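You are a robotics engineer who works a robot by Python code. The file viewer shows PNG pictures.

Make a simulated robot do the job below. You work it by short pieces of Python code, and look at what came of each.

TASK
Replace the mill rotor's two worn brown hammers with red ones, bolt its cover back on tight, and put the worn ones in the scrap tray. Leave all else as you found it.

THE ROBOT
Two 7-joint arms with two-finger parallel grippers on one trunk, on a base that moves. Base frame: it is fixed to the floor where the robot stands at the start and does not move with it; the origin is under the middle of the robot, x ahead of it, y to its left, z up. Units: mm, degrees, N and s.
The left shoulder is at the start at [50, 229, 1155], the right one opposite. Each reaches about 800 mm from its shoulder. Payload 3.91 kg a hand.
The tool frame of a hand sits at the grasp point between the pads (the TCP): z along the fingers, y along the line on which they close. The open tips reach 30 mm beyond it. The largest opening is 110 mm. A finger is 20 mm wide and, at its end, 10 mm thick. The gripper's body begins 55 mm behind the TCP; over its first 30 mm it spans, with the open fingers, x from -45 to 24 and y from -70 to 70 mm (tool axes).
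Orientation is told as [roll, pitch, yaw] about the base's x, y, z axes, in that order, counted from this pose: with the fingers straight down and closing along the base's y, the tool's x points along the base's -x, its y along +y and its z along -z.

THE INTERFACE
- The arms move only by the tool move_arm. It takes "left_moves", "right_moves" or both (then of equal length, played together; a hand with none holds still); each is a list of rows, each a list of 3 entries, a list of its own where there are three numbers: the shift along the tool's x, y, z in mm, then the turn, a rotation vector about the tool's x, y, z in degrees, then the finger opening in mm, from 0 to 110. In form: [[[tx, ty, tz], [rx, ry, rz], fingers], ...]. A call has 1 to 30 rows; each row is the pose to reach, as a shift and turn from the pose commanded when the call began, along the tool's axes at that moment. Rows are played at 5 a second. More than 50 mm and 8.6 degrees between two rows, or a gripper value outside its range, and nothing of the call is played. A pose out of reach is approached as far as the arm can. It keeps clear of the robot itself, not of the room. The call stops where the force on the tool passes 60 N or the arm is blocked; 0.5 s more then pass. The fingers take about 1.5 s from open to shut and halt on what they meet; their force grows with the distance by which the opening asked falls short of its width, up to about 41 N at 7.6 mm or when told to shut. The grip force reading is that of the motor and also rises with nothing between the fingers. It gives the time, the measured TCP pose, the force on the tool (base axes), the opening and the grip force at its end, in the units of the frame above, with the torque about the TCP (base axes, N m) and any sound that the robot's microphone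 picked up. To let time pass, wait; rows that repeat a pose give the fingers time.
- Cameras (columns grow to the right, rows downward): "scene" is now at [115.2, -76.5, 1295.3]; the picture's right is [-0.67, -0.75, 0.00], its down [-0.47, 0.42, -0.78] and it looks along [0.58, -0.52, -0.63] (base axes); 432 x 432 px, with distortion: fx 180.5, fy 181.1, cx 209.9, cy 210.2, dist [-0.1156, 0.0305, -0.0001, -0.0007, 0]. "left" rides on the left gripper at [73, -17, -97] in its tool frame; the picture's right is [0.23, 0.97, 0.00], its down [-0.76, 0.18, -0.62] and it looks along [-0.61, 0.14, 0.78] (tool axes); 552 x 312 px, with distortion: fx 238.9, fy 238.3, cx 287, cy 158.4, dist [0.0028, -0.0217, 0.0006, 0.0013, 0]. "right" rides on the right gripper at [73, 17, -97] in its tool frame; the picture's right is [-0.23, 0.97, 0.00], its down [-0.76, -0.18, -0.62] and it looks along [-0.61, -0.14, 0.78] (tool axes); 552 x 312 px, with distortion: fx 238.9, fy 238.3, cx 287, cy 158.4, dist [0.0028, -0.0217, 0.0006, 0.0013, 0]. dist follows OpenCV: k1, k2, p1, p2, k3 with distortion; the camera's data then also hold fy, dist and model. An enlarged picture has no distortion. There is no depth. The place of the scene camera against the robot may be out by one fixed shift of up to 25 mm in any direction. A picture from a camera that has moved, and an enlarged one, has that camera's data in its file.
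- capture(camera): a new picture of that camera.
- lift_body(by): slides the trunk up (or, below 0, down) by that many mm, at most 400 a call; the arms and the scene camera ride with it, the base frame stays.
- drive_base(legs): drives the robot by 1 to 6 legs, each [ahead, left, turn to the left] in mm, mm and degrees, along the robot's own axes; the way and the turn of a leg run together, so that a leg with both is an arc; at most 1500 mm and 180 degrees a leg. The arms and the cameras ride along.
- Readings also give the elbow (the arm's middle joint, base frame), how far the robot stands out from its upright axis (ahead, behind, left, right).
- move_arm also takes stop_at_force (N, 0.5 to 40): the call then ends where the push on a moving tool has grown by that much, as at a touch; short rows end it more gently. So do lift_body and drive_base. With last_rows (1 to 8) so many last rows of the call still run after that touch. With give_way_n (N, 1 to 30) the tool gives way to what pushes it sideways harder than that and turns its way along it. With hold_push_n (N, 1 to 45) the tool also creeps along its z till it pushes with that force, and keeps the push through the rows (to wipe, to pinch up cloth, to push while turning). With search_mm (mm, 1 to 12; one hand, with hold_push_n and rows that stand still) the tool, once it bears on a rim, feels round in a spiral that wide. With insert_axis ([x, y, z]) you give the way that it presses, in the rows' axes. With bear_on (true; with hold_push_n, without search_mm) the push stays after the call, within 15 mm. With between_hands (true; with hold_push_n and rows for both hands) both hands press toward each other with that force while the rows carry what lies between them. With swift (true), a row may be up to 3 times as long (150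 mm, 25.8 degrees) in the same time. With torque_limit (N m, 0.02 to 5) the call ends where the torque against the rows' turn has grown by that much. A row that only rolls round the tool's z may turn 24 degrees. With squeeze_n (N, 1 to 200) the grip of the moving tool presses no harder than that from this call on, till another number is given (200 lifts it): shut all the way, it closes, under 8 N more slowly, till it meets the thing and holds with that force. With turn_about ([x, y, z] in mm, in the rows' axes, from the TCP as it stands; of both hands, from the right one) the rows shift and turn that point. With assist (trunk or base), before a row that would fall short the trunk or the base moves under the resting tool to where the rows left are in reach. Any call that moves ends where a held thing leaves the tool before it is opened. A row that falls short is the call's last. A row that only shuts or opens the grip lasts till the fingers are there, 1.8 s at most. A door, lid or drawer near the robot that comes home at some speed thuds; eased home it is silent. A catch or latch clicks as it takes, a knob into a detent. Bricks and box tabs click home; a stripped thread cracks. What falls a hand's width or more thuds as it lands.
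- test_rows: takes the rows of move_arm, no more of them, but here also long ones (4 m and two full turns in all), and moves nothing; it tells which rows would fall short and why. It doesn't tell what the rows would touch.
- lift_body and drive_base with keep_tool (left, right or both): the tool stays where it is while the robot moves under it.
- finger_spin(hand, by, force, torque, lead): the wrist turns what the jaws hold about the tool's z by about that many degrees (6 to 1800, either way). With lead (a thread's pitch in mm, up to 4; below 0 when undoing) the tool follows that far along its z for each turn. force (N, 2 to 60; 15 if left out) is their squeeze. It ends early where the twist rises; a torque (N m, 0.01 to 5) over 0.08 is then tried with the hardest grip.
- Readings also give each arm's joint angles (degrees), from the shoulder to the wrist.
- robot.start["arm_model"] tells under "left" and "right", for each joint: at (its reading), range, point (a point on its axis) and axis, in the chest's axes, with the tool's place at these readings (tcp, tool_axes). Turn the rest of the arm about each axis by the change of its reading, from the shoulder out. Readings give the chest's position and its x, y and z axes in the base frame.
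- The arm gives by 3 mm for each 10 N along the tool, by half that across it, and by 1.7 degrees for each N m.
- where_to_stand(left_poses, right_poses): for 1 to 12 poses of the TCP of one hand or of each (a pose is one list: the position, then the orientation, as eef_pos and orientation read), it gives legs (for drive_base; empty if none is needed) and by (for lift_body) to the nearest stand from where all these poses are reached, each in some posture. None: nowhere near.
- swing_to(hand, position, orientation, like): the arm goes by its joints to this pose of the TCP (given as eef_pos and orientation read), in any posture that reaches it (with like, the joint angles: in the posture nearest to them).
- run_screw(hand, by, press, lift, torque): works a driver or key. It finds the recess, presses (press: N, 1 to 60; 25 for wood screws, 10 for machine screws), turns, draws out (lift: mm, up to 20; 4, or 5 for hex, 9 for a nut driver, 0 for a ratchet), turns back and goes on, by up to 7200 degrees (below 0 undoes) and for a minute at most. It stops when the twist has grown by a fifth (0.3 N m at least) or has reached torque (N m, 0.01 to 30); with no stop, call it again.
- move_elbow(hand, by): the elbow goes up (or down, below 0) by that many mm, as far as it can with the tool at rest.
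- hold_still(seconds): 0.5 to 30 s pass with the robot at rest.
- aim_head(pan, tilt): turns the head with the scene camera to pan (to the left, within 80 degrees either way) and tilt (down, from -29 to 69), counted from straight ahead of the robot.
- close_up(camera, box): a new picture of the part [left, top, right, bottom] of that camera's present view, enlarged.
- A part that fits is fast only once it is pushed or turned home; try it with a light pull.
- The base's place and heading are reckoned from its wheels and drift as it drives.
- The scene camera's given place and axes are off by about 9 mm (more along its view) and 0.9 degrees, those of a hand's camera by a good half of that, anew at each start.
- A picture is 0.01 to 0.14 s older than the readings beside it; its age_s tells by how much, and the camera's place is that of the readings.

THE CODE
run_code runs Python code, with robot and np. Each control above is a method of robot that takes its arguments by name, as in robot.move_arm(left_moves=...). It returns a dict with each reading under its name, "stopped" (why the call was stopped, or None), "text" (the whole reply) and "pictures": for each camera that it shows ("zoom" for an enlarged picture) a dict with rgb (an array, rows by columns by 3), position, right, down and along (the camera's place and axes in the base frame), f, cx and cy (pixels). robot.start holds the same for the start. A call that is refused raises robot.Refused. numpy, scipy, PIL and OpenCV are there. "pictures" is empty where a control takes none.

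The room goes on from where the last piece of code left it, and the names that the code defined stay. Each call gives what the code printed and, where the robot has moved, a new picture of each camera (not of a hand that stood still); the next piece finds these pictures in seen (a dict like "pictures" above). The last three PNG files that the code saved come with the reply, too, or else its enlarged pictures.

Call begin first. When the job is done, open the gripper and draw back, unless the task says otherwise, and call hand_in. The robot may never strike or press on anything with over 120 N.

Request:
begin()

```text
The code runs in /workdir/runs/start0.
t: 0.0
left_eef_pos: [407.9, -82.2, 1084.8]
left_orientation: [0.0, 0.1, 0.0]
left_force: [0.2, -0.5, -0.1]
left_wrist_torque: [-0.03, 0.02, -0.01]
left_opening: 110.0
left_grip_force: 0.0
left_joint angles: [109.1, 0.3, -90.6, 81.0, -71.0, 92.4, -98.9]
left_elbow: [341.5, 211.5, 1255.2]
right_eef_pos: [311.3, -366.2, 1147.6]
right_orientation: [-0.1, -0.1, -0.1]
right_force: [0.4, 0.9, 0.4]
right_wrist_torque: [-0.02, 0.02, -0.02]
right_opening: 110.2
right_grip_force: 0.1
right_joint angles: [-4.3, 105.1, 32.9, 118.3, -62.3, 106.4, -142.6]
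right_elbow: [73.8, -523.8, 1244.8]
trunk travel left (down, up): [-375.0, 128.0]
robot x, y, heading: [-4.4, -0.3, -0.0]
stands out: [453.0, 295.0, 295.0, 595.0]
chest position: [-0.6, -0.3, 1155.1]
chest axes: [[1.0, 0.0, 0.0], [0.0, 1.0, 0.0], [0.0, 0.0, 1.0]]
head pan, tilt: [-41.7, 39.0]
at 0 s; pictures: scene, right, left
```

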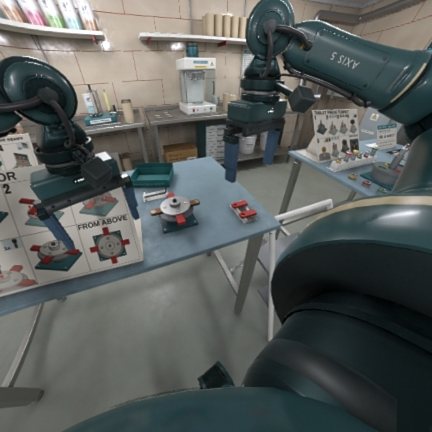

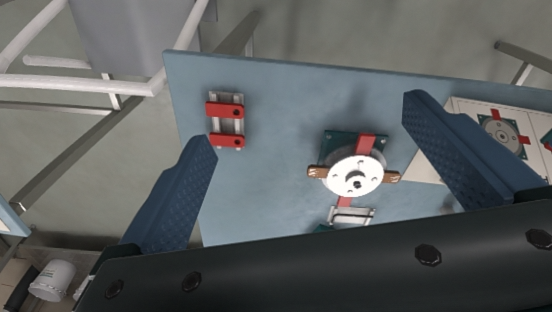

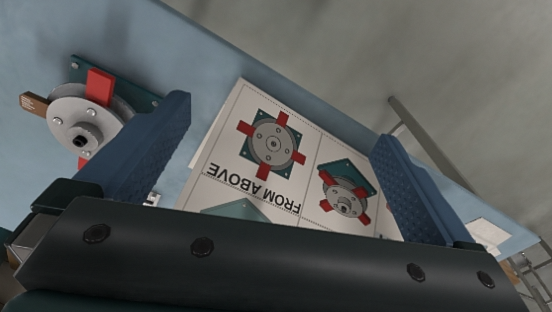

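```python
import numpy as np, cv2, json
from PIL import Image
print(robot.start.keys())
for c,p in robot.start['pictures'].items():
    print(c,{k:(v if k!='rgb' else v.shape) for k,v in p.items()})
print(robot.start['arm_model'])
def save(p,name): Image.fromarray(p['rgb']).save(name)
r=robot.close_up(camera='scene',box=[0,130,150,300]); save(r['pictures']['zoom'],'a.png'); print(r['text'])
r=robot.close_up(camera='scene',box=[125,140,275,250]); save(r['pictures']['zoom'],'b.png')
r=robot.close_up(camera='right',box=[290,110,420,240]); save(r['pictures']['zoom'],'c.png')
```

```text
dict_keys(['stopped', 'text', 't', 'left_eef_pos', 'left_orientation', 'left_force', 'left_wrist_torque', 'left_opening', 'left_grip_force', 'left_joint angles', 'left_elbow', 'right_eef_pos', 'right_orientation', 'right_force', 'right_wrist_torque', 'right_opening', 'right_grip_force', 'right_joint angles', 'right_elbow', 'trunk travel left (down, up)', 'robot x, y, heading', 'stands out', 'chest position', 'chest axes', 'head pan, tilt', 'pictures', 'arm_model'])
scene {'position': array([ 115.2,  -76.5, 1295.3]), 'right': array([-0.6655, -0.7464,  0.    ]), 'down': array([-0.4697,  0.4188, -0.7771]), 'along': array([ 0.5801, -0.5172, -0.6293]), 'f': 180.5, 'cx': 209.9, 'cy': 210.2, 'fy': 181.1, 'dist': array([-1.156e-01,  3.050e-02, -1.000e-04, -7.000e-04,  0.000e+00]), 'model': 'radial', 'age_s': 0.109, 'rgb': (432, 432, 3)}
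right {'position': array([ 238. , -348.6, 1246.2]), 'right': array([ 0.2269,  0.9739, -0.0026]), 'down': array([ 0.7614, -0.1757,  0.6241]), 'along': array([ 0.6073, -0.1436, -0.7814]), 'f': 238.9, 'cx': 287.0, 'cy': 158.4, 'fy': 238.3, 'dist': array([ 0.0028, -0.0217,  0.0006,  0.0013,  0.    ]), 'model': 'radial', 'age_s': 0.124, 'rgb': (312, 552, 3)}
left {'position': array([ 335.4,  -99.3, 1184. ]), 'right': array([-2.276e-01,  9.738e-01, -6.000e-04]), 'down': array([0.7614, 0.1783, 0.6233]), 'along': array([ 0.6071,  0.1413, -0.782 ]), 'f': 238.9, 'cx': 287.0, 'cy': 158.4, 'fy': 238.3, 'dist': array([ 0.0028, -0.0217,  0.0006,  0.0013,  0.    ]), 'model': 'radial', 'age_s': 0.107, 'rgb': (312, 552, 3)}
{'left': {'at': [109.12, 0.29, -90.62, 81.05, -71.01, 92.44, -98.94], 'range': [[-66.0, 170.0], [-23.0, 147.0], [-147.0, 147.0], [2.0, 144.0], [-164.0, 164.0], [-115.0, 115.0], [-172.0, 172.0]], 'point': [[50.0, 164.6, 0.0], [50.0, 229.0, 0.0], [137.9, 229.5, 30.5], [343.1, 210.6, 101.4], [376.6, 119.1, 112.0], [408.3, -82.3, 120.6], [408.3, -82.3, 65.6]], 'axis': [[0.0, -1.0, 0.0], [-0.3276, 0.0, 0.9448], [-0.9448, -0.0051, -0.3276], [0.3275, 0.0108, -0.9448], [-0.1553, 0.9869, -0.0426], [0.9878, 0.1554, -0.0002], [0.0002, 0.0001, 1.0]], 'slides': [False, False, False, False, False, False, False], 'tcp': [408.3, -82.3, -69.4], 'tool_axes': [[-1.0, 0.0, 0.0002], [0.0, 1.0, -0.0001], [-0.0002, -0.0001, -1.0]]}, 'right': {'at': [-4.28, 105.15, 32.86, 118.35, -62.26, 106.4, -142.57], 'range': [[-66.0, 170.0], [-23.0, 147.0], [-147.0, 147.0], [2.0, 144.0], [-164.0, 164.0], [-115.0, 115.0], [-172.0, 172.0]], 'point': [[50.0, -164.6, 0.0], [50.0, -229.0, 0.0], [51.8, -318.8, 24.2], [73.6, -525.4, 90.0], [155.4, -485.1, 125.9], [310.9, -366.1, 183.2], [310.9, -366.2, 128.2]],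 'axis': [[0.0, -1.0, 0.0], [-0.9972, 0.0, 0.0746], [0.0195, -0.9653, 0.2606], [-0.4807, 0.2195, 0.849], [0.7623, 0.5831, 0.2808], [-0.6073, 0.7944, -0.001], [-0.0006, -0.0017, -1.0]], 'slides': [False, False, False, False, False, False, False], 'tcp': [310.8, -366.4, -6.8], 'tool_axes': [[-1.0, 0.0006, 0.0006], [0.0006, 1.0, -0.0017], [-0.0006, -0.0017, -1.0]]}}
2.27 times; it has an f, cx and cy of its own
at 0 s; pictures: a.png, b.png, c.png
```

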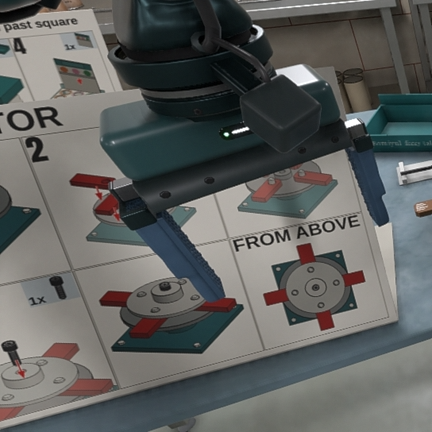

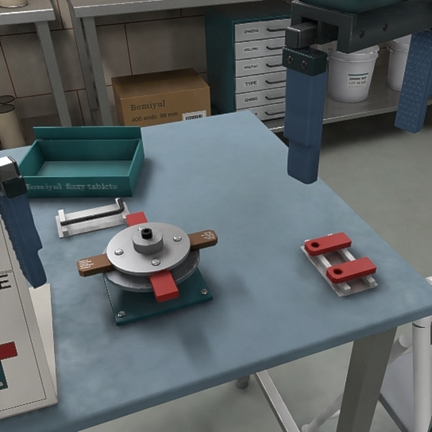

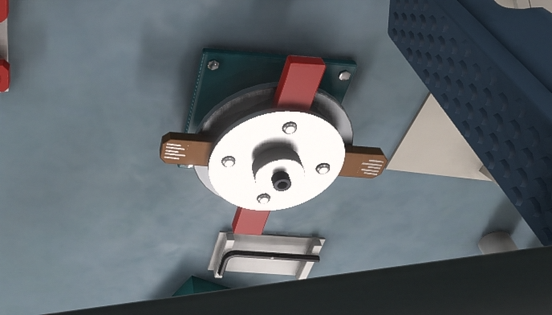

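```python
from scipy.spatial.transform import Rotation as Rot
np.set_printoptions(precision=2,suppress=True,linewidth=160)
R0=np.diag([-1.,1,-1])
def ori2R(o): return Rot.from_euler('xyz',o,degrees=True).as_matrix()@R0
def R2ori(R): return Rot.from_matrix(R@R0.T).as_euler('xyz',degrees=True)
S=dict(robot.start)
def upd(r):
    for k,v in r.items():
        if k not in('pictures',): S[k]=v
    return r
def pose(h): return np.array(S[h+'_eef_pos'],float), ori2R(S[h+'_orientation'])
def ray(p,uv):
    uv=np.array(uv,float).reshape(-1,2)
    K=np.array([[p['f'],0,p['cx']],[0,p.get('fy',p['f']),p['cy']],[0,0,1]])
    d=p.get('dist'); 
    if d is None: d=np.zeros(5)
    n=cv2.undistortPointsIter(uv.reshape(-1,1,2),K,np.array(d,float),None,None,(3,100,1e-9)).reshape(-1,2)
    v=n[:,:1]*p['right']+n[:,1:]*p['down']+p['along']
    return v/np.linalg.norm(v,axis=1,keepdims=True)
def onz(p,uv,z):
    v=ray(p,uv); o=np.array(p['position'])
    return (o+v*((z-o[2])/v[:,2:3])).squeeze()
def proj(p,X):
    X=np.array(X,float).reshape(-1,3)-p['position']
    c=np.stack([X@p['right'],X@p['down'],X@p['along']],1)
    K=np.array([[p['f'],0,p['cx']],[0,p.get('fy',p['f']),p['cy']],[0,0,1]])
    d=p.get('dist'); 
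    if d is None: d=np.zeros(5)
    return cv2.projectPoints(c,np.zeros(3),np.zeros(3),K,np.array(d,float))[0].reshape(-1,2).squeeze()
def tri(obs):
    A=np.zeros((3,3));b=np.zeros(3);L=[]
    for p,uv in obs:
        v=ray(p,uv)[0];M=np.eye(3)-np.outer(v,v);A+=M;b+=M@p['position'];L.append((M,np.array(p['position'])))
    X=np.linalg.solve(A,b)
    return X,[round(float(np.linalg.norm(M@(X-o))),2) for M,o in L]
P0=robot.start['pictures']
print('bolt',tri([(P0['scene'],(176,199)),(P0['right'],(357,185)),(P0['left'],(80,141))]))
print('bolt',tri([(P0['right'],(357,185)),(P0['left'],(80,141))]))
print('base corner',tri([(P0['right'],(384,139)),(P0['left'],(156,104))]))
r=upd(robot.aim_head(pan=0,tilt=35)); print(r['text']); print(r['pictures'].keys())
```

```text
bolt (array([ 538.81, -301.7 ,  961.02]), [6.12, 2.47, 4.89])
bolt (array([ 542.54, -299.36,  957.89]), [1.62, 1.62])
base corner (array([ 509.63, -235.99,  892.96]), [1.19, 1.19])
t: 1.5
left_eef_pos: [407.9, -82.2, 1084.8]
left_orientation: [0.0, 0.1, 0.0]
left_force: [0.5, 0.1, -0.1]
left_wrist_torque: [0.01, 0.02, 0.01]
left_opening: 110.0
left_grip_force: 0.0
left_joint angles: [109.1, 0.3, -90.6, 81.0, -71.0, 92.4, -98.9]
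left_elbow: [341.5, 211.5, 1255.2]
right_eef_pos: [311.3, -366.2, 1147.6]
right_orientation: [-0.1, -0.1, -0.1]
right_force: [0.3, 0.5, -0.6]
right_wrist_torque: [0.0, -0.01, -0.02]
right_opening: 110.2
right_grip_force: 0.0
right_joint angles: [-4.3, 105.1, 32.9, 118.3, -62.3, 106.4, -142.6]
right_elbow: [73.8, -523.8, 1244.8]
trunk travel left (down, up): [-375.0, 128.0]
robot x, y, heading: [-4.4, -0.3, -0.0]
stands out: [453.0, 295.0, 295.0, 595.0]
chest position: [-0.6, -0.3, 1155.1]
chest axes: [[1.0, 0.0, 0.0], [0.0, 1.0, 0.0], [0.0, 0.0, 1.0]]
head pan, tilt: [0.0, 34.9]
dict_keys([])
at 1 s; pictures: scene
```

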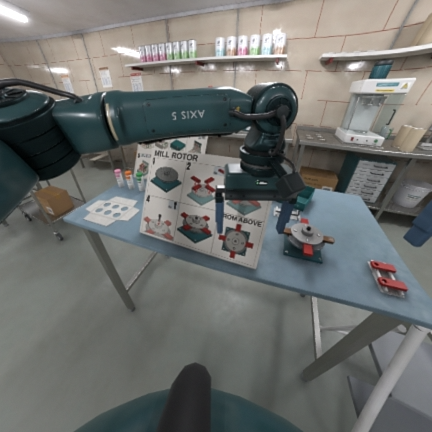

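```python
CMD={h:pose(h) for h in('left','right')}
GR={'left':110,'right':110}
def mkrows(h,targets,step=40,astep=7.5,grip=None,hold=0,frm=None):
    p0,Rr0=CMD[h] if frm is None else frm
    rows=[];pp,Rp=p0,Rr0
    g=GR[h] if grip is None else grip
    for (p,R) in targets:
        p=np.array(p,float); R=Rp if R is None else R
        rv=Rot.from_matrix(Rp.T@R).as_rotvec()
        n=max(1,int(np.ceil(max(np.linalg.norm(p-pp)/step,np.degrees(np.linalg.norm(rv))/astep)-1e-6)))
        for i in range(1,n+1):
            q=pp+(p-pp)*i/n; Q=Rp@Rot.from_rotvec(rv*i/n).as_matrix()
            rows.append([(Rr0.T@(q-p0)).tolist(),Rot.from_matrix(Rr0.T@Q).as_rotvec(degrees=True).tolist(),float(g)])
        pp,Rp=p,R
    rows+= [rows[-1]]*hold
    return rows,(pp,Rp)
def brief(r,h):
    print(h,'t',r.get('t'),'pos',r[h+'_eef_pos'],'ori',r[h+'_orientation'],'F',r[h+'_force'],'T',r[h+'_wrist_torque'],'open',r[h+'_opening'],'gf',r[h+'_grip_force'],'stopped:',r['stopped'])
    known=('t:','left_','right_','trunk travel','robot x','stands out','chest','head pan')
    for l in r['text'].split('\n'):
        if l.strip() and not l.startswith(known): print('   >',l)
def go(h,p=None,R=None,grip=None,step=40,astep=7.5,hold=0,via=None,quiet=False,**kw):
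    if p is None: p=CMD[h][0]
    tg=(via or [])+[(p,R)]
    rows,end=mkrows(h,tg,step,astep,grip,hold)
    assert len(rows)<=30,len(rows)
    r=upd(robot.move_arm(**{h+'_moves':rows},**kw))
    if grip is not None: GR[h]=grip
    m=pose(h)
    if r['stopped'] or np.linalg.norm(m[0]-end[0])>4 or 'hold_push_n' in kw or 'give_way_n' in kw: CMD[h]=m
    else: CMD[h]=end
    if not quiet: brief(r,h)
    return r
def test(h,p,R=None):
    rows,_=mkrows(h,[(p,R)],step=100,astep=20)
    r=robot.test_rows(**{h+'_moves':rows}); print(r['text'])
test('left',[300,-82,1120]); test('left',[280,300,1100])
```

```text
every row is in reach
every row is in reach
at 1 s; pictures: scene
```

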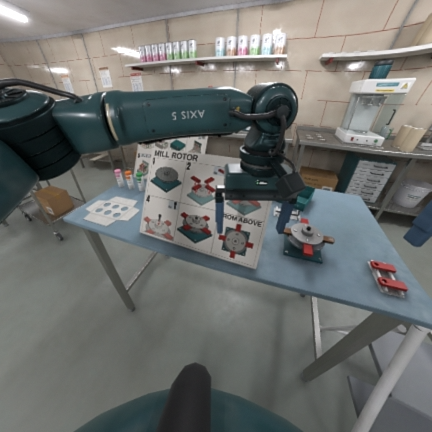

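```python
r=go('left',[280,330,1100],via=[([340,-40,1110],None)])
print(r['left_elbow'])
r=robot.close_up(camera='scene',box=[130,135,280,280]); save(r['pictures']['zoom'],'a.png')
r=robot.close_up(camera='scene',box=[135,140,215,220]); save(r['pictures']['zoom'],'b.png')
r=robot.close_up(camera='scene',box=[195,150,275,230]); save(r['pictures']['zoom'],'c.png')
```

```text
left t 4.6 pos [279.8, 330.2, 1100.8] ori [-0.1, 0.1, 0.0] F [-0.4, 0.0, 0.3] T [0.01, 0.02, 0.0] open 110.0 gf 0.0 stopped: None
   > left joints allow a turn about the tool's z of: [40.0, -300.0]
[93.8, 534.7, 1174.8]
at 5 s; pictures: scene, left, a.png, b.png, c.png
```

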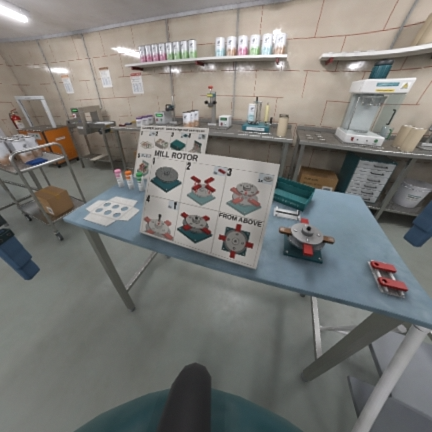

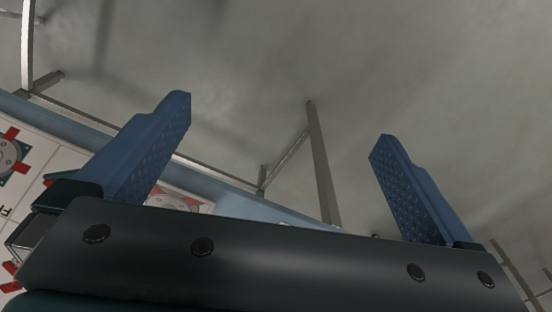

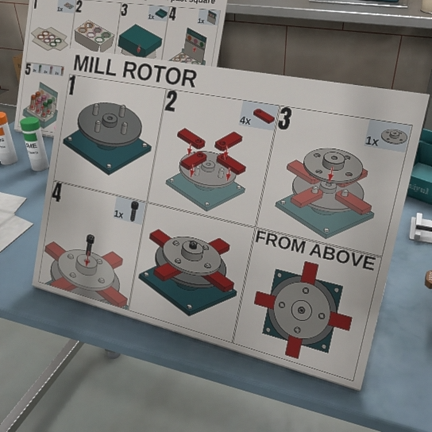

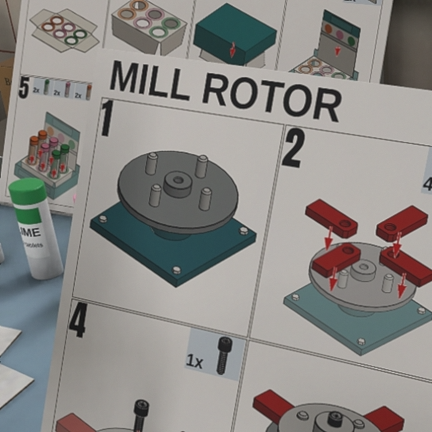

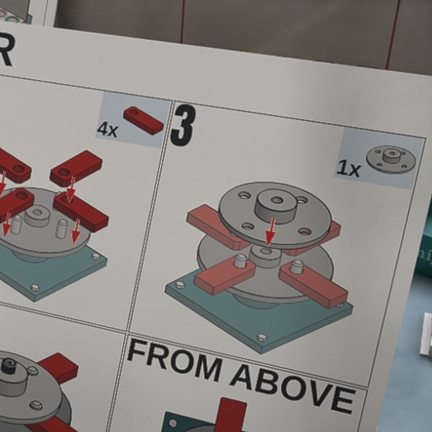

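```python
r=robot.close_up(camera='scene',box=[260,165,335,240]); save(r['pictures']['zoom'],'a.png')
r=robot.close_up(camera='scene',box=[60,140,160,240]); save(r['pictures']['zoom'],'b.png')
r=robot.close_up(camera='scene',box=[270,205,345,280]); save(r['pictures']['zoom'],'c.png')
P1=seen['scene']
for n,uv in dict(tl=(155,148),tr=(280,163),br=(256,268),bl=(139,233)).items(): print(n,onz(P1,uv,880),ray(P1,uv))
print(P1['position'])
```

```text
tl [1672.04  464.14  880.  ] [[ 0.92  0.28 -0.26]]
tr [1315.67 -478.48  880.  ] [[ 0.88 -0.36 -0.32]]
br [ 468.26 -131.71  880.  ] [[ 0.58 -0.24 -0.77]]
bl [615.22 250.02 880.  ] [[ 0.69  0.37 -0.62]]
[ 148.5   -0.2 1303.6]
at 5 s; pictures: a.png, b.png, c.png
```

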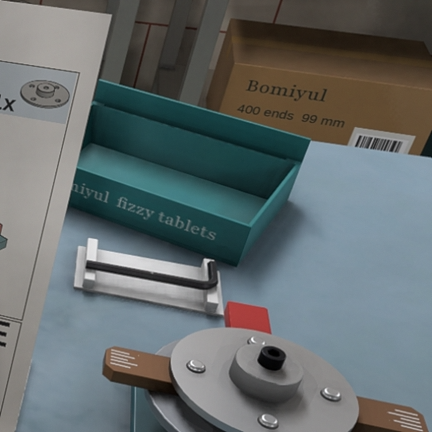

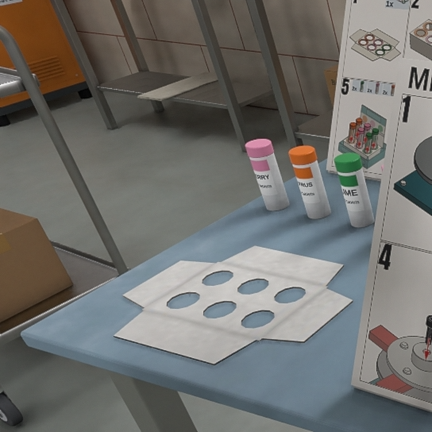

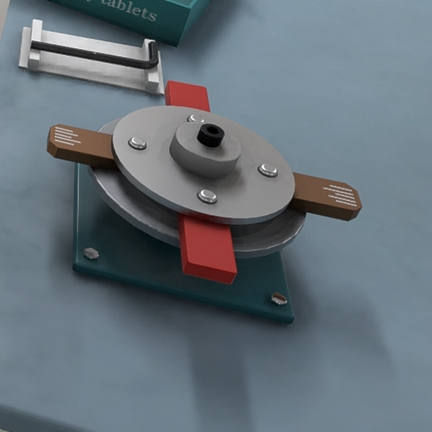

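```python
test('right',[560,-330,1230],ori2R([0,0,45]))
r=go('right',[560,-330,1230],ori2R([0,0,45]),via=[([350,-366,1230],None)])
print(r['right_elbow'],r['right_joint angles'])
```

```text
right hand would fall short: row 2, 3 (row 2: joint 6, 7 at its end (1 is at the shoulder); short by 28.0 mm and 5.0 degrees; another posture of the arm reaches the last pose; with assist the robot looks for a place from which the rows are in reach)
right t 6.7 pos [451.0, -348.3, 1230.3] ori [-0.1, -0.1, 21.9] F [-1.1, -0.3, -0.3] T [0.02, 0.0, -0.02] open 110.2 gf 0.0 stopped: None
   > right hand out of reach, approached as far as the arm can: row 7 (row 7: joint 6, 7 at its end (1 is at the shoulder); short by 18.0 mm and 4.0 degrees)
   > right joints allow a turn about the tool's z of: [360.0, 0.0]
[207.0, -460.9, 1286.3] [-48.7, 127.5, 77.6, 79.8, -68.7, 114.5, -172.6]
at 7 s; pictures: scene, right
```

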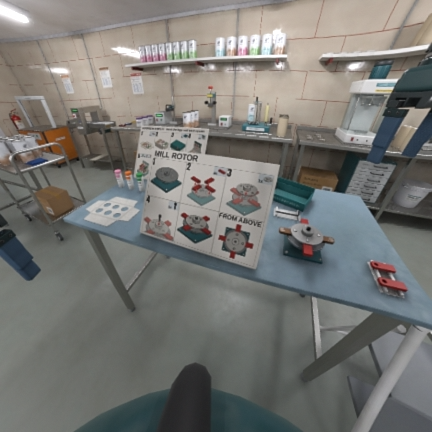

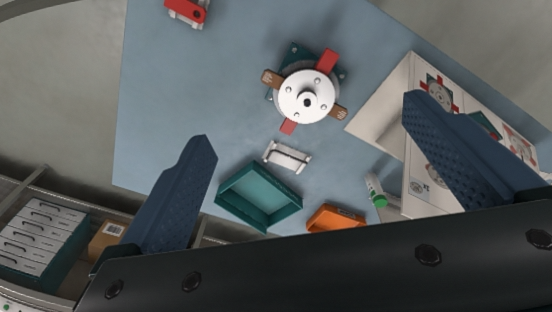

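```python
P2=seen['right']
r=robot.close_up(camera='right',box=[290,165,410,245]); save(r['pictures']['zoom'],'a.png'); Za=r['pictures']['zoom']
r=robot.close_up(camera='right',box=[240,35,380,140]); save(r['pictures']['zoom'],'b.png'); Zb=r['pictures']['zoom']
r=robot.close_up(camera='right',box=[240,130,335,185]); save(r['pictures']['zoom'],'c.png'); Zc=r['pictures']['zoom']
print({k:v for k,v in Zb.items() if k!='rgb'}); print({k:v for k,v in P2.items() if k!='rgb'})
```

```text
{'position': array([ 375.6, -358.8, 1326.3]), 'right': array([-0.15,  0.99, -0.  ]), 'down': array([0.77, 0.12, 0.63]), 'along': array([ 0.62,  0.09, -0.78]), 'f': 711.7, 'cx': 207.6, 'cy': 369.3, 'age_s': 0.126}
{'position': array([ 375.6, -358.8, 1326.3]), 'right': array([-0.15,  0.99, -0.  ]), 'down': array([0.77, 0.12, 0.63]), 'along': array([ 0.62,  0.09, -0.78]), 'f': 238.9, 'cx': 287.0, 'cy': 158.4, 'fy': 238.3, 'dist': array([ 0.  , -0.02,  0.  ,  0.  ,  0.  ]), 'model': 'radial', 'age_s': 0.126}
at 7 s; pictures: a.png, b.png, c.png
```

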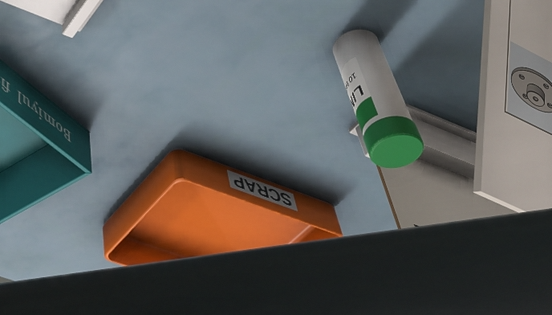

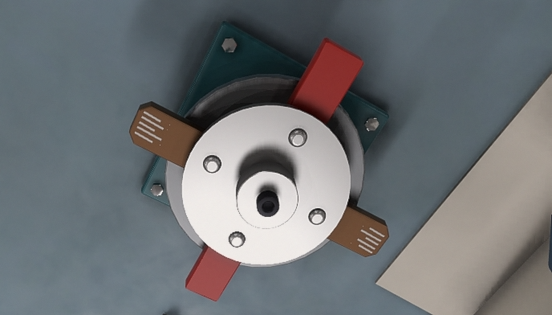

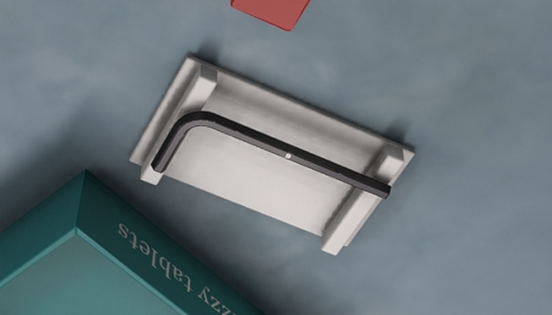

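```python
print('bolt',tri([(Zb,(267,204)),(P0['right'],(357,185)),(P0['left'],(80,141))]))
for n,uv in dict(FL=(64,215),BR=(360,195),Fmid=(300,294),FR=(431,322),rack=(388,280),key=(287,212)).items(): print(n,onz(P1,uv,880))
for n,uv in dict(FR=(163,50),F2=(552,93),R2=(204,246)).items(): print(n,onz(P0['right'],uv,880))
print('tray',onz(Za,[(175,150),(335,205),(103,225)],880))
print('tube',onz(Za,[(355,45)],880))
print('key',onz(Zc,[(158,168),(195,116),(390,191)],900))
print('boardfoot',onz(P2,[(345,130),(412,51)],880))
r=upd(robot.aim_head(pan=-45,tilt=60))
r=robot.capture(camera='scene'); P3=r['pictures']['scene']
Image.fromarray(P3['rgb']).resize((864,864),Image.LANCZOS).save('a.png')
```

```text
bolt (array([ 544.87, -300.08,  956.55]), [1.56, 1.32, 2.5])
FL [720.03 616.47 880.  ]
BR [ 889.89 -765.58  880.  ]
Fmid [ 383.79 -229.7   880.  ]
FR [ 306.57 -510.19  880.  ]
rack [ 411.14 -504.67  880.  ]
key [ 742.29 -318.7   880.  ]
FR [ 286.17 -545.2   880.  ]
F2 [485.48  41.5  880.  ]
R2 [ 775.37 -712.42  880.  ]
tray [[ 874.41 -178.88  880.  ]
 [ 917.48  -43.18  880.  ]
 [ 968.71 -212.63  880.  ]]
tube [756.36 -88.59 880.  ]
key [[ 723.97 -354.48  900.  ]
 [ 695.73 -342.7   900.  ]
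 [ 721.73 -259.7   900.  ]]
boardfoot [[ 632.08 -193.37  880.  ]
 [ 456.38 -125.57  880.  ]]
at 8 s; pictures: scene, a.png
```

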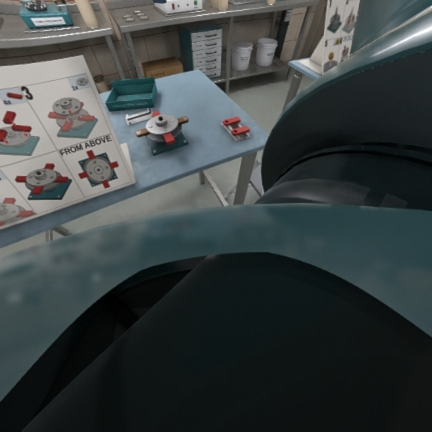

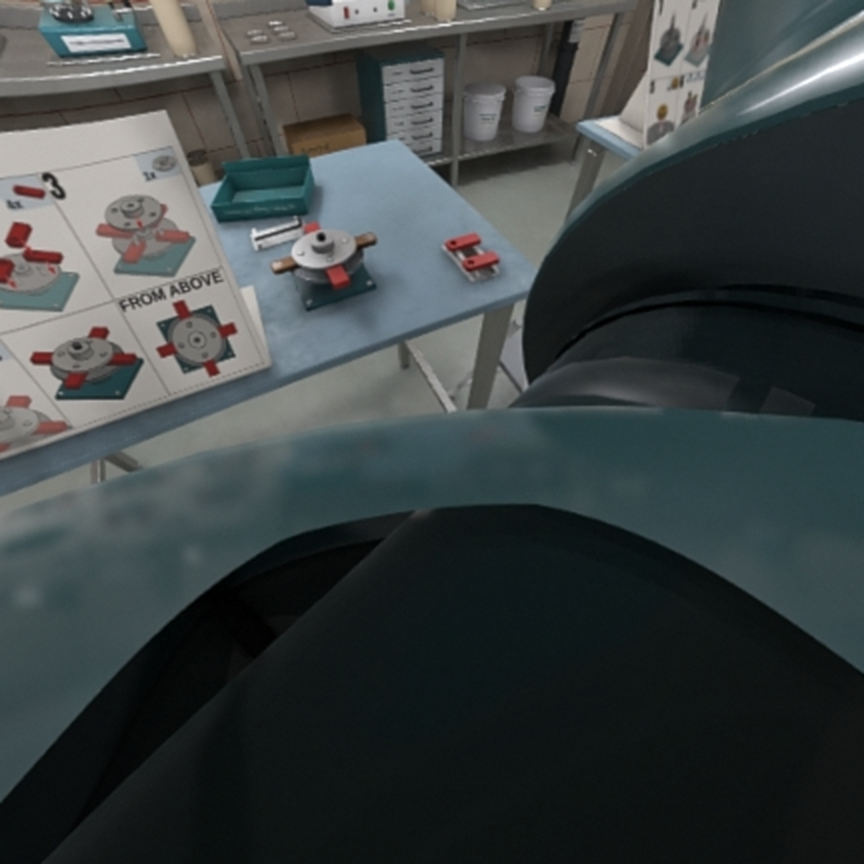

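```python
print('board TR',tri([(P1,(280,163)),(P3,(84,55)),(Za,(475,193))]))
print('board BR',tri([(P1,(256,268)),(P3,(135,184)),(P2,(412,51))]))
print('table FR',tri([(P3,(266,146)),(P0['right'],(163,50)),(P0['scene'],(279,225))]))
AM=robot.start['arm_model']
def fk(h,q):
    m=AM[h];T=np.eye(4);pts=[];axs=[]
    for i in range(7):
        a=np.array(m['axis'][i]);a=a/np.linalg.norm(a);p=np.array(m['point'][i])
        pts.append(T[:3,:3]@p+T[:3,3]);axs.append(T[:3,:3]@a)
        Rr=Rot.from_rotvec(a*np.radians(q[i]-m['at'][i])).as_matrix()
        Ti=np.eye(4);Ti[:3,:3]=Rr;Ti[:3,3]=p-Rr@p;T=T@Ti
    return T[:3,:3]@np.array(m['tcp'])+T[:3,3],T[:3,:3]@np.array(m['tool_axes']).T,np.array(pts),np.array(axs)
for h in('left','right'):
    p,Rr,pts,ax=fk(h,S[h+'_joint angles']); print(h,p+S['chest_position' if 'chest_position' in S else 'chest position'],S[h+'_eef_pos'],R2ori(Rr),S[h+'_orientation'])
    print(np.linalg.norm(pts[3]-pts[1]),np.linalg.norm(pts[5]-pts[3]))
p,Rr,pts,ax=fk('right',[0,0,0,2,0,0,0]);print(p,Rr,pts,ax)
print(S['chest position'],S['trunk travel left (down, up)'],S['stands out'])
```

```text
board TR (array([ 591.64, -185.97, 1136.25]), [6.87, 9.19, 2.63])
board BR (array([ 455.83, -128.87,  882.37]), [8.5, 9.08, 1.83])
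table FR (array([ 295.12, -557.35,  851.  ]), [14.58, 6.08, 9.89])
left [ 279.69  329.78 1100.92] [279.8, 330.0, 1100.8] [ 0.   -0.06  0.08] [0.0, 0.1, 0.0]
310.69007018766683 300.68228899007283
right [ 450.79 -347.84 1229.15] [451.1, -348.2, 1230.3] [-0.13 -0.09 21.68] [0.0, -0.1, 21.9]
310.6597056369869 300.62251991682353
[  67.09 -228.95 -800.37] [[-1.    0.    0.03]
 [ 0.    1.    0.  ]
 [-0.03  0.   -1.  ]] [[  50.   -164.6     0.  ]
 [  50.   -229.      0.  ]
 [  49.99 -228.95  -93.02]
 [  70.06 -228.99 -310.01]
 [  53.42 -228.99 -406.59]
 [  60.53 -229.02 -610.49]
 [  62.42 -228.99 -665.46]] [[ 0.   -1.    0.  ]
 [-1.    0.   -0.  ]
 [ 0.    0.   -1.  ]
 [-0.   -1.   -0.  ]
 [ 0.03  0.   -1.  ]
 [-0.   -1.   -0.  ]
 [ 0.03  0.   -1.  ]]
[-0.1, -0.1, 1155.9] [-375.0, 128.0] [498.0, 295.0, 599.0, 527.0]
at 8 s; pictures: none, as the robot has not moved
```

```python
Rt=ori2R([-45,40,0])
test('left',[280,400,1080],Rt)
r=go('left',[280,400,1080],Rt)
r=upd(robot.aim_head(pan=-15,tilt=40))
```

```text
left hand would fall short: row 3 (row 3: joint 6 at its end (1 is at the shoulder); short by 4.0 mm and 3.0 degrees; another posture of the arm reaches the last pose; with assist the robot looks for a place from which the rows are in reach)
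left t 10.3 pos [280.7, 396.4, 1082.0] ori [-41.9, 37.7, 1.1] F [-0.2, 0.9, -0.5] T [-0.03, 0.0, 0.0] open 110.0 gf 0.0 stopped: None
   > left hand out of reach, approached as far as the arm can: row 8 (row 8: joint 6 at its end (1 is at the shoulder); short by 4.0 mm and 3.0 degrees)
   > left joints allow a turn about the tool's z of: [30.0, -310.0]
at 12 s; pictures: scene, left
```

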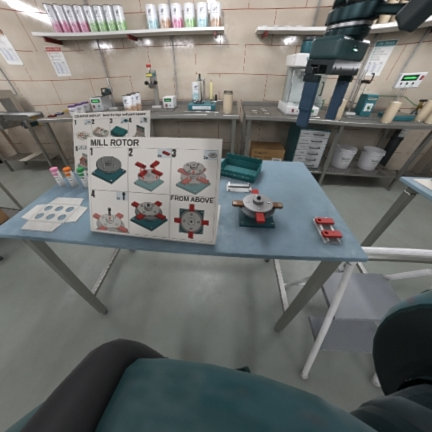

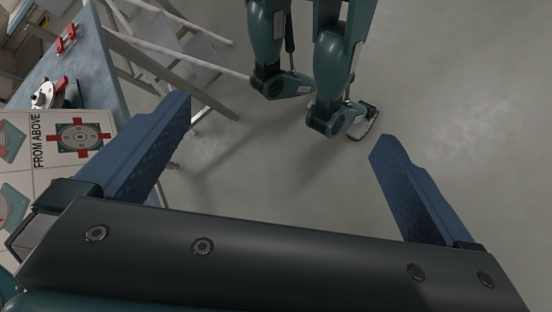

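```python
r=go('left',[200,340,1130],ori2R([0,0,0]))
r=go('right',[400,-330,1200],ori2R([0,0,0]))
r=upd(robot.drive_base(legs=[[0,0,-18.7],[170,-60,0]])); print(r['text'])
CMD={h:pose(h) for h in('left','right')}
r=upd(robot.aim_head(pan=-8,tilt=42))
```

```text
left t 14.1 pos [200.4, 340.0, 1130.1] ori [-0.1, 0.4, -0.3] F [0.5, 0.0, -0.3] T [0.02, 0.03, -0.03] open 110.0 gf 0.0 stopped: None
   > left joints allow a turn about the tool's z of: [40.0, -330.0]
right t 15.2 pos [401.8, -328.1, 1199.8] ori [0.1, -0.1, -0.2] F [0.0, -0.1, 0.0] T [-0.01, 0.01, 0.04] open 110.2 gf 0.1 stopped: None
   > right joints allow a turn about the tool's z of: [330.0, -30.0]
t: 18.0
left_eef_pos: [444.4, 140.6, 1131.9]
left_orientation: [-0.1, 0.4, -19.4]
left_force: [0.0, 0.0, 0.2]
left_wrist_torque: [0.0, -0.02, 0.0]
left_opening: 110.0
left_grip_force: 0.0
left_joint angles: [82.0, 97.4, -37.7, 140.0, -52.4, 115.9, -128.2]
left_elbow: [343.2, 384.8, 1179.5]
right_eef_pos: [417.8, -554.1, 1198.6]
right_orientation: [0.2, -0.1, -19.0]
right_force: [-0.7, -0.8, -0.5]
right_wrist_torque: [0.03, 0.0, 0.0]
right_opening: 110.2
right_grip_force: 0.0
right_joint angles: [-36.2, 121.1, 62.6, 97.8, -61.3, 106.3, -143.5]
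right_elbow: [140.9, -627.2, 1294.7]
trunk travel left (down, up): [-379.0, 124.0]
robot x, y, heading: [152.0, -111.1, -18.8]
stands out: [449.0, 295.0, 604.0, 555.0]
chest position: [146.2, -113.0, 1160.5]
chest axes: [[0.9455, -0.3257, -0.0003], [0.3257, 0.9455, 0.0002], [0.0002, -0.0003, 1.0]]
head pan, tilt: [-15.1, 40.0]
at 19 s; pictures: scene, right, left
```

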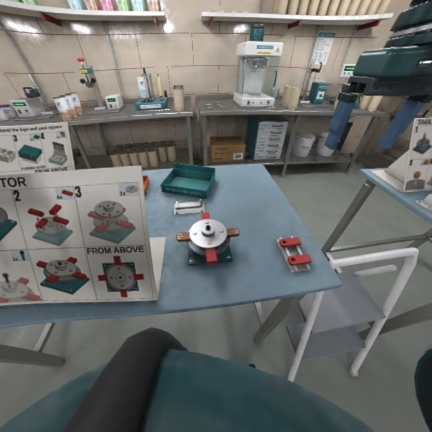

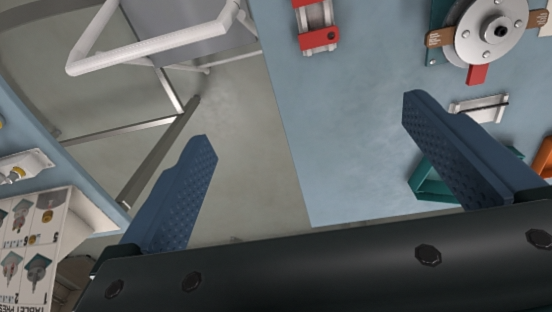

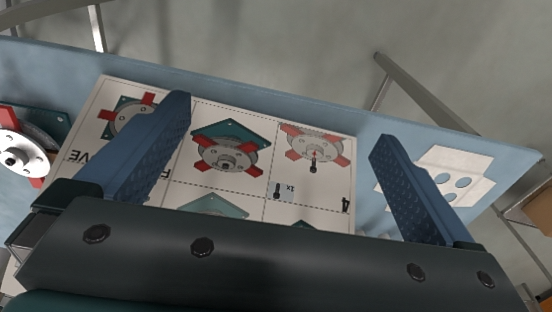

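```python
V={}
def snap(name,cam='right',box=None):
    r=upd(robot.capture(camera=cam) if box is None else robot.close_up(camera=cam,box=[int(round(b)) for b in box]))
    p=dict(r['pictures'][cam if box is None else 'zoom']); p['cam']=cam
    if cam!='scene': p['hand']=pose(cam)
    V[name]=p; return p
def zoomat(name,cam,X,w=184):
    f=snap(name+'_f',cam); u,v=proj(f,X); H,W=f['rgb'].shape[:2]; h=w*H/W
    l=min(max(u-w/2,0),W-w); t=min(max(v-h/2,0),H-h)
    return snap(name,cam,[l,t,l+w,t+h])
def show(names,fn,scale=2,cols=1):
    ims=[cv2.resize(V[n]['rgb'],None,fx=scale,fy=scale,interpolation=cv2.INTER_CUBIC) for n in names]
    while len(ims)%cols: ims.append(np.zeros_like(ims[0]))
    Image.fromarray(np.vstack([np.hstack(ims[i:i+cols]) for i in range(0,len(ims),cols)])).save(fn)
RC=np.array([545,-300,935.])
r=go('right',[520,-320,1060],ori2R([0,0,-19]),via=[([470,-400,1120],None)],hold=1)
print(r['right_joint angles'],r['right_elbow'])
zoomat('r1','right',RC,230)
show(['r1'],'a.png')
```

```text
right t 21.1 pos [503.8, -347.0, 1079.3] ori [0.3, 0.0, -19.1] F [-0.6, 0.7, -0.2] T [0.01, -0.01, 0.01] open 110.2 gf 0.0 stopped: None
   > right hand out of reach, approached as far as the arm can: row 8 (row 8: joint 1, 2 at its end (1 is at the shoulder); short by 37.0 mm and 0.0 degrees)
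   > right joints allow a turn about the tool's z of: [280.0, -60.0]
[-66.1, 146.6, 81.1, 105.8, -69.5, 88.8, -109.3] [301.9, -573.8, 1266.7]
at 21 s; pictures: scene, right, a.png
```

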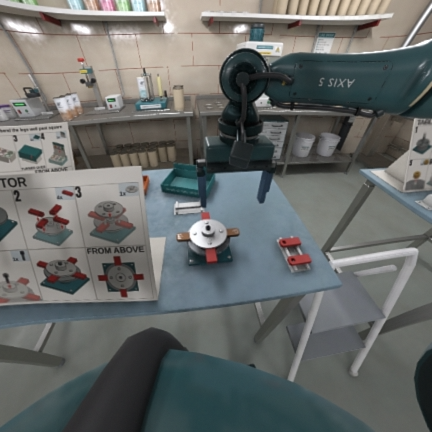

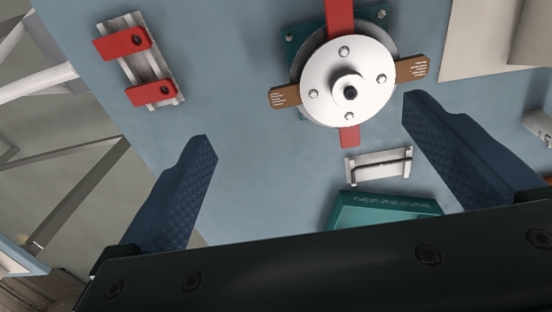

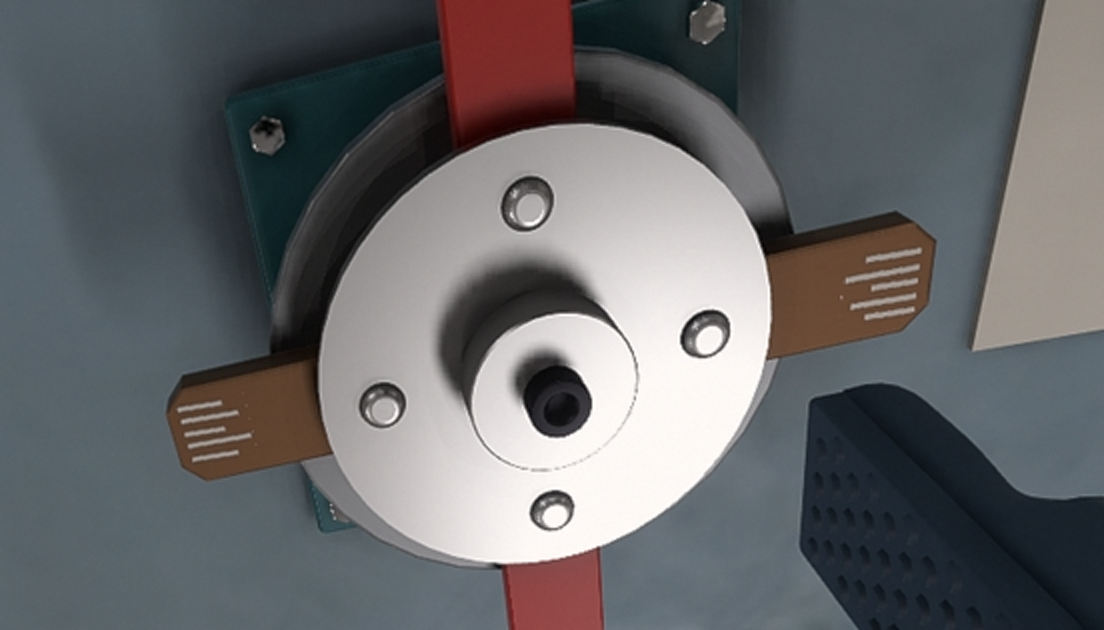

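```python
from scipy.optimize import least_squares
def chest():
    return np.array(S['chest position']),np.array(S['chest axes']).T
print(S['chest axes'],S['robot x, y, heading'])
def chestT(dz=0):
    c=np.array(S['chest position'],float)+[0,0,dz]; A=np.array(S['chest axes'],float)
    return c,(A if A[1,0]*np.sin(np.radians(S['robot x, y, heading'][2]))>=0 else A.T)
def fkw(h,q,dz=0,ct=None):
    c,A=chestT(dz) if ct is None else ct; p,Rr,pts,ax=fk(h,q); return c+A@p,A@Rr,c+pts@A.T,ax@A.T
print(fkw('right',S['right_joint angles'])[0],S['right_eef_pos'])
def ik(h,p,R,q0,dz=0,w=0.02,ct=None,iters=80):
    rg=np.array(AM[h]['range']);lo,hi=rg[:,0]+1,rg[:,1]-1;mid=rg.mean(1);hw=(hi-lo)/2
    q=np.clip(np.array(q0,float),lo,hi)
    for it in range(iters):
        pp,Rr,pts,ax=fkw(h,q,dz,ct)
        e=np.r_[(p-pp)/300,Rot.from_matrix(R@Rr.T).as_rotvec()]
        J=np.vstack([np.cross(ax,pp-pts).T/300,ax.T])
        Ji=J.T@np.linalg.inv(J@J.T+1e-3*np.eye(6))
        x=(q-mid)/hw; g=-np.sign(x)*np.abs(x)**5/hw*100
        dq=Ji@e+ (w*10 if it<iters-15 else 0)*(np.eye(7)-Ji@J)@g
        dq=np.degrees(dq); m=np.abs(dq).max()
        if m>20: dq*=20/m
        q=np.clip(q+dq,lo,hi)
    pp,Rr,pts,ax=fkw(h,q,dz,ct)
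    err=np.linalg.norm(p-pp)+np.degrees(Rot.from_matrix(R@Rr.T).magnitude())*3
    return q,err,float(np.min(np.minimum(q-rg[:,0],rg[:,1]-q))),pts[3]
def iks(h,p,R,dz=0,n=14,seed=0,ct=None):
    rs=np.random.RandomState(seed);rg=np.array(AM[h]['range']);out=[]
    for i in range(n):
        q,e,m,el=ik(h,np.array(p,float),R,rs.uniform(rg[:,0],rg[:,1]),dz,ct=ct)
        if e<2 and not any(np.abs(q-o[0]).max()<15 for o in out): out.append((q,m,el))
    return sorted(out,key=lambda o:-o[1])
for p in([545,-300,1040],[545,-300,940],[710,-305,900],[411,-505,900]):
  for dz in (0,-80):
    print(p,dz)
    for o in iks('right',p,ori2R([0,0,-19]),dz,n=10)[:3]: print('  ',o[0].round(0),round(o[1]),o[2].round(0))
```

```text
[[0.9455, -0.3257, 0.0005], [0.3257, 0.9455, 0.0], [-0.0005, 0.0002, 1.0]] [152.4, -111.4, -18.8]
[ 503.12 -348.87 1078.72] [503.8, -347.0, 1079.3]
[545, -300, 1040] 0
   [ 109.   22. -101.   97.  -73.   85. -107.] 30 [ 352. -530. 1252.]
[545, -300, 1040] -80
   [ 119.   20. -100.   91.  -63.   90. -112.] 25 [ 337. -517. 1222.]
[545, -300, 940] 0
   [  94.   22. -101.   98.  -87.   81. -105.] 34 [ 365. -536. 1178.]
   [  71.   21.  -72.   98.   74. -103.   73.] 12 [ 356. -526. 1069.]
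[545, -300, 940] -80
   [ 106.   22. -101.   97.  -76.   84. -107.] 31 [ 356. -532. 1158.]
[710, -305, 900] 0
   [  83.   -7.  -92.   32.  -92.   84. -141.] 16 [ 424. -390. 1124.]
   [ 81.  -7. -84.  32.  79. -86.  39.] 16 [ 422. -389. 1114.]
   [ 73. -10. -56.  32.  50. -94.  36.] 13 [ 418. -376. 1084.]
[710, -305, 900] -80
   [  92.   -6.  -94.   35.  -85.   89. -139.] 17 [ 424. -399. 1091.]
   [ 90.  -6. -86.  35.  87. -92.  41.] 17 [ 424. -399. 1080.]
   [  82.   -8.  -59.   35.   59. -101.   38.] 14 [ 424. -387. 1045.]
[411, -505, 900] 0
   [  68.   67.  -78.  120. -102.   87. -128.] 24 [ 150. -652. 1111.]
   [  83.   68.  -96.  120.  -98.   81. -127.] 24 [ 156. -655. 1142.]
[411, -505, 900] -80
   [  88.   69.  -86.  122.  -89.   92. -127.] 22 [ 151. -656. 1077.]
at 21 s; pictures: none, as the robot has not moved
```

```python
r=go('right',[470,-430,1130],ori2R([0,0,-19]))
sol=iks('right',[490,-400,1120],ori2R([0,0,-19]),n=10); print(sol)
def swing(h,p,R,like=None):
    kw={} if like is None else dict(like=[float(x) for x in like])
    r=upd(robot.swing_to(hand=h,position=[float(x) for x in p],orientation=R2ori(R).tolist(),**kw)); CMD[h]=pose(h); brief(r,h); print(r[h+'_joint angles'],r[h+'_elbow']); return r
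try:
    r=swing('right',[490,-400,1120],ori2R([0,0,-19]),like=[115,30,-101,105,-65,85,-107])
except robot.Refused as e: print(e)
```

```text
right t 22.1 pos [469.7, -431.9, 1129.8] ori [0.1, 0.1, -18.9] F [-0.4, -0.4, 0.9] T [0.0, -0.04, 0.01] open 110.2 gf 0.1 stopped: None
   > right joints allow a turn about the tool's z of: [300.0, -50.0]
[(array([ 120.85,   40.84, -100.98,  104.97,  -65.26,   93.43, -117.38]), 21.569008737871627, array([ 261.08, -593.13, 1283.71]))]
right t 28.2 pos [490.3, -400.8, 1120.7] ori [0.1, -0.1, -18.8] F [0.9, -0.5, 0.0] T [0.0, -0.02, 0.01] open 110.2 gf 0.1 stopped: None
[121.4, 40.7, -101.7, 104.8, -65.0, 92.9, -117.9] [260.5, -591.6, 1287.7]
at 28 s; pictures: scene, right
```

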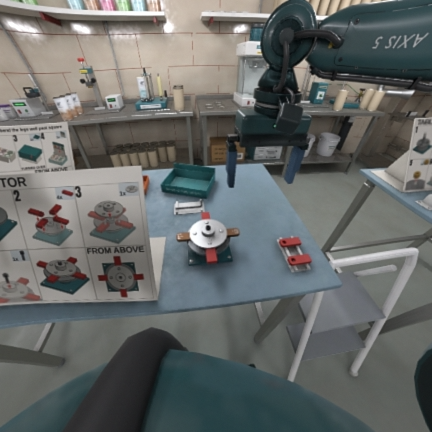

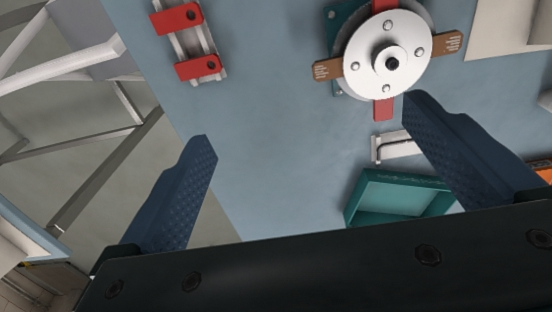

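```python
def look(name,yaw,X=RC,h=110,back=15,side=15,w=276,tilt=(0,0),hand='right',**kw):
    R=ori2R([tilt[0],tilt[1],yaw])
    p=X-R[:,2]*h+R[:,0]*back-R[:,1]*side*(1 if hand=='right' else -1)
    r=go(hand,p,R,hold=2,**kw)
    return zoomat(name,hand,X,w)
look('c1',-19,back=25,side=25)
look('c2',30,back=25,side=25)
look('c3',-80,back=25,side=15)
look('c4',-140,back=20,side=0)
show(['c1'],'a.png');show(['c2'],'b.png');show(['c3'],'c.png')
```

```text
right t 29.4 pos [512.5, -314.9, 1043.6] ori [-0.1, 0.2, -19.3] F [0.0, -0.5, 0.0] T [0.02, 0.0, 0.02] open 110.2 gf 0.1 stopped: None
   > right joints allow a turn about the tool's z of: [300.0, -70.0]
right t 31.2 pos [537.1, -333.7, 1044.5] ori [0.1, 0.2, 29.7] F [0.3, 0.6, 0.6] T [0.02, -0.01, 0.04] open 110.2 gf 0.1 stopped: None
   > right joints allow a turn about the tool's z of: [350.0, -10.0]
right t 34.7 pos [525.6, -277.0, 1044.4] ori [-0.4, 0.1, -80.3] F [0.4, -0.3, 0.4] T [0.02, -0.03, 0.02] open 110.2 gf 0.1 stopped: None
   > right joints allow a turn about the tool's z of: [240.0, -130.0]
right t 36.8 pos [562.1, -286.5, 1043.3] ori [0.1, -0.1, -140.2] F [0.3, -0.4, 0.2] T [-0.02, 0.02, 0.01] open 110.2 gf 0.0 stopped: None
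   > right joints allow a turn about the tool's z of: [190.0, -180.0]
at 37 s; pictures: scene, right, a.png, b.png, c.png
```

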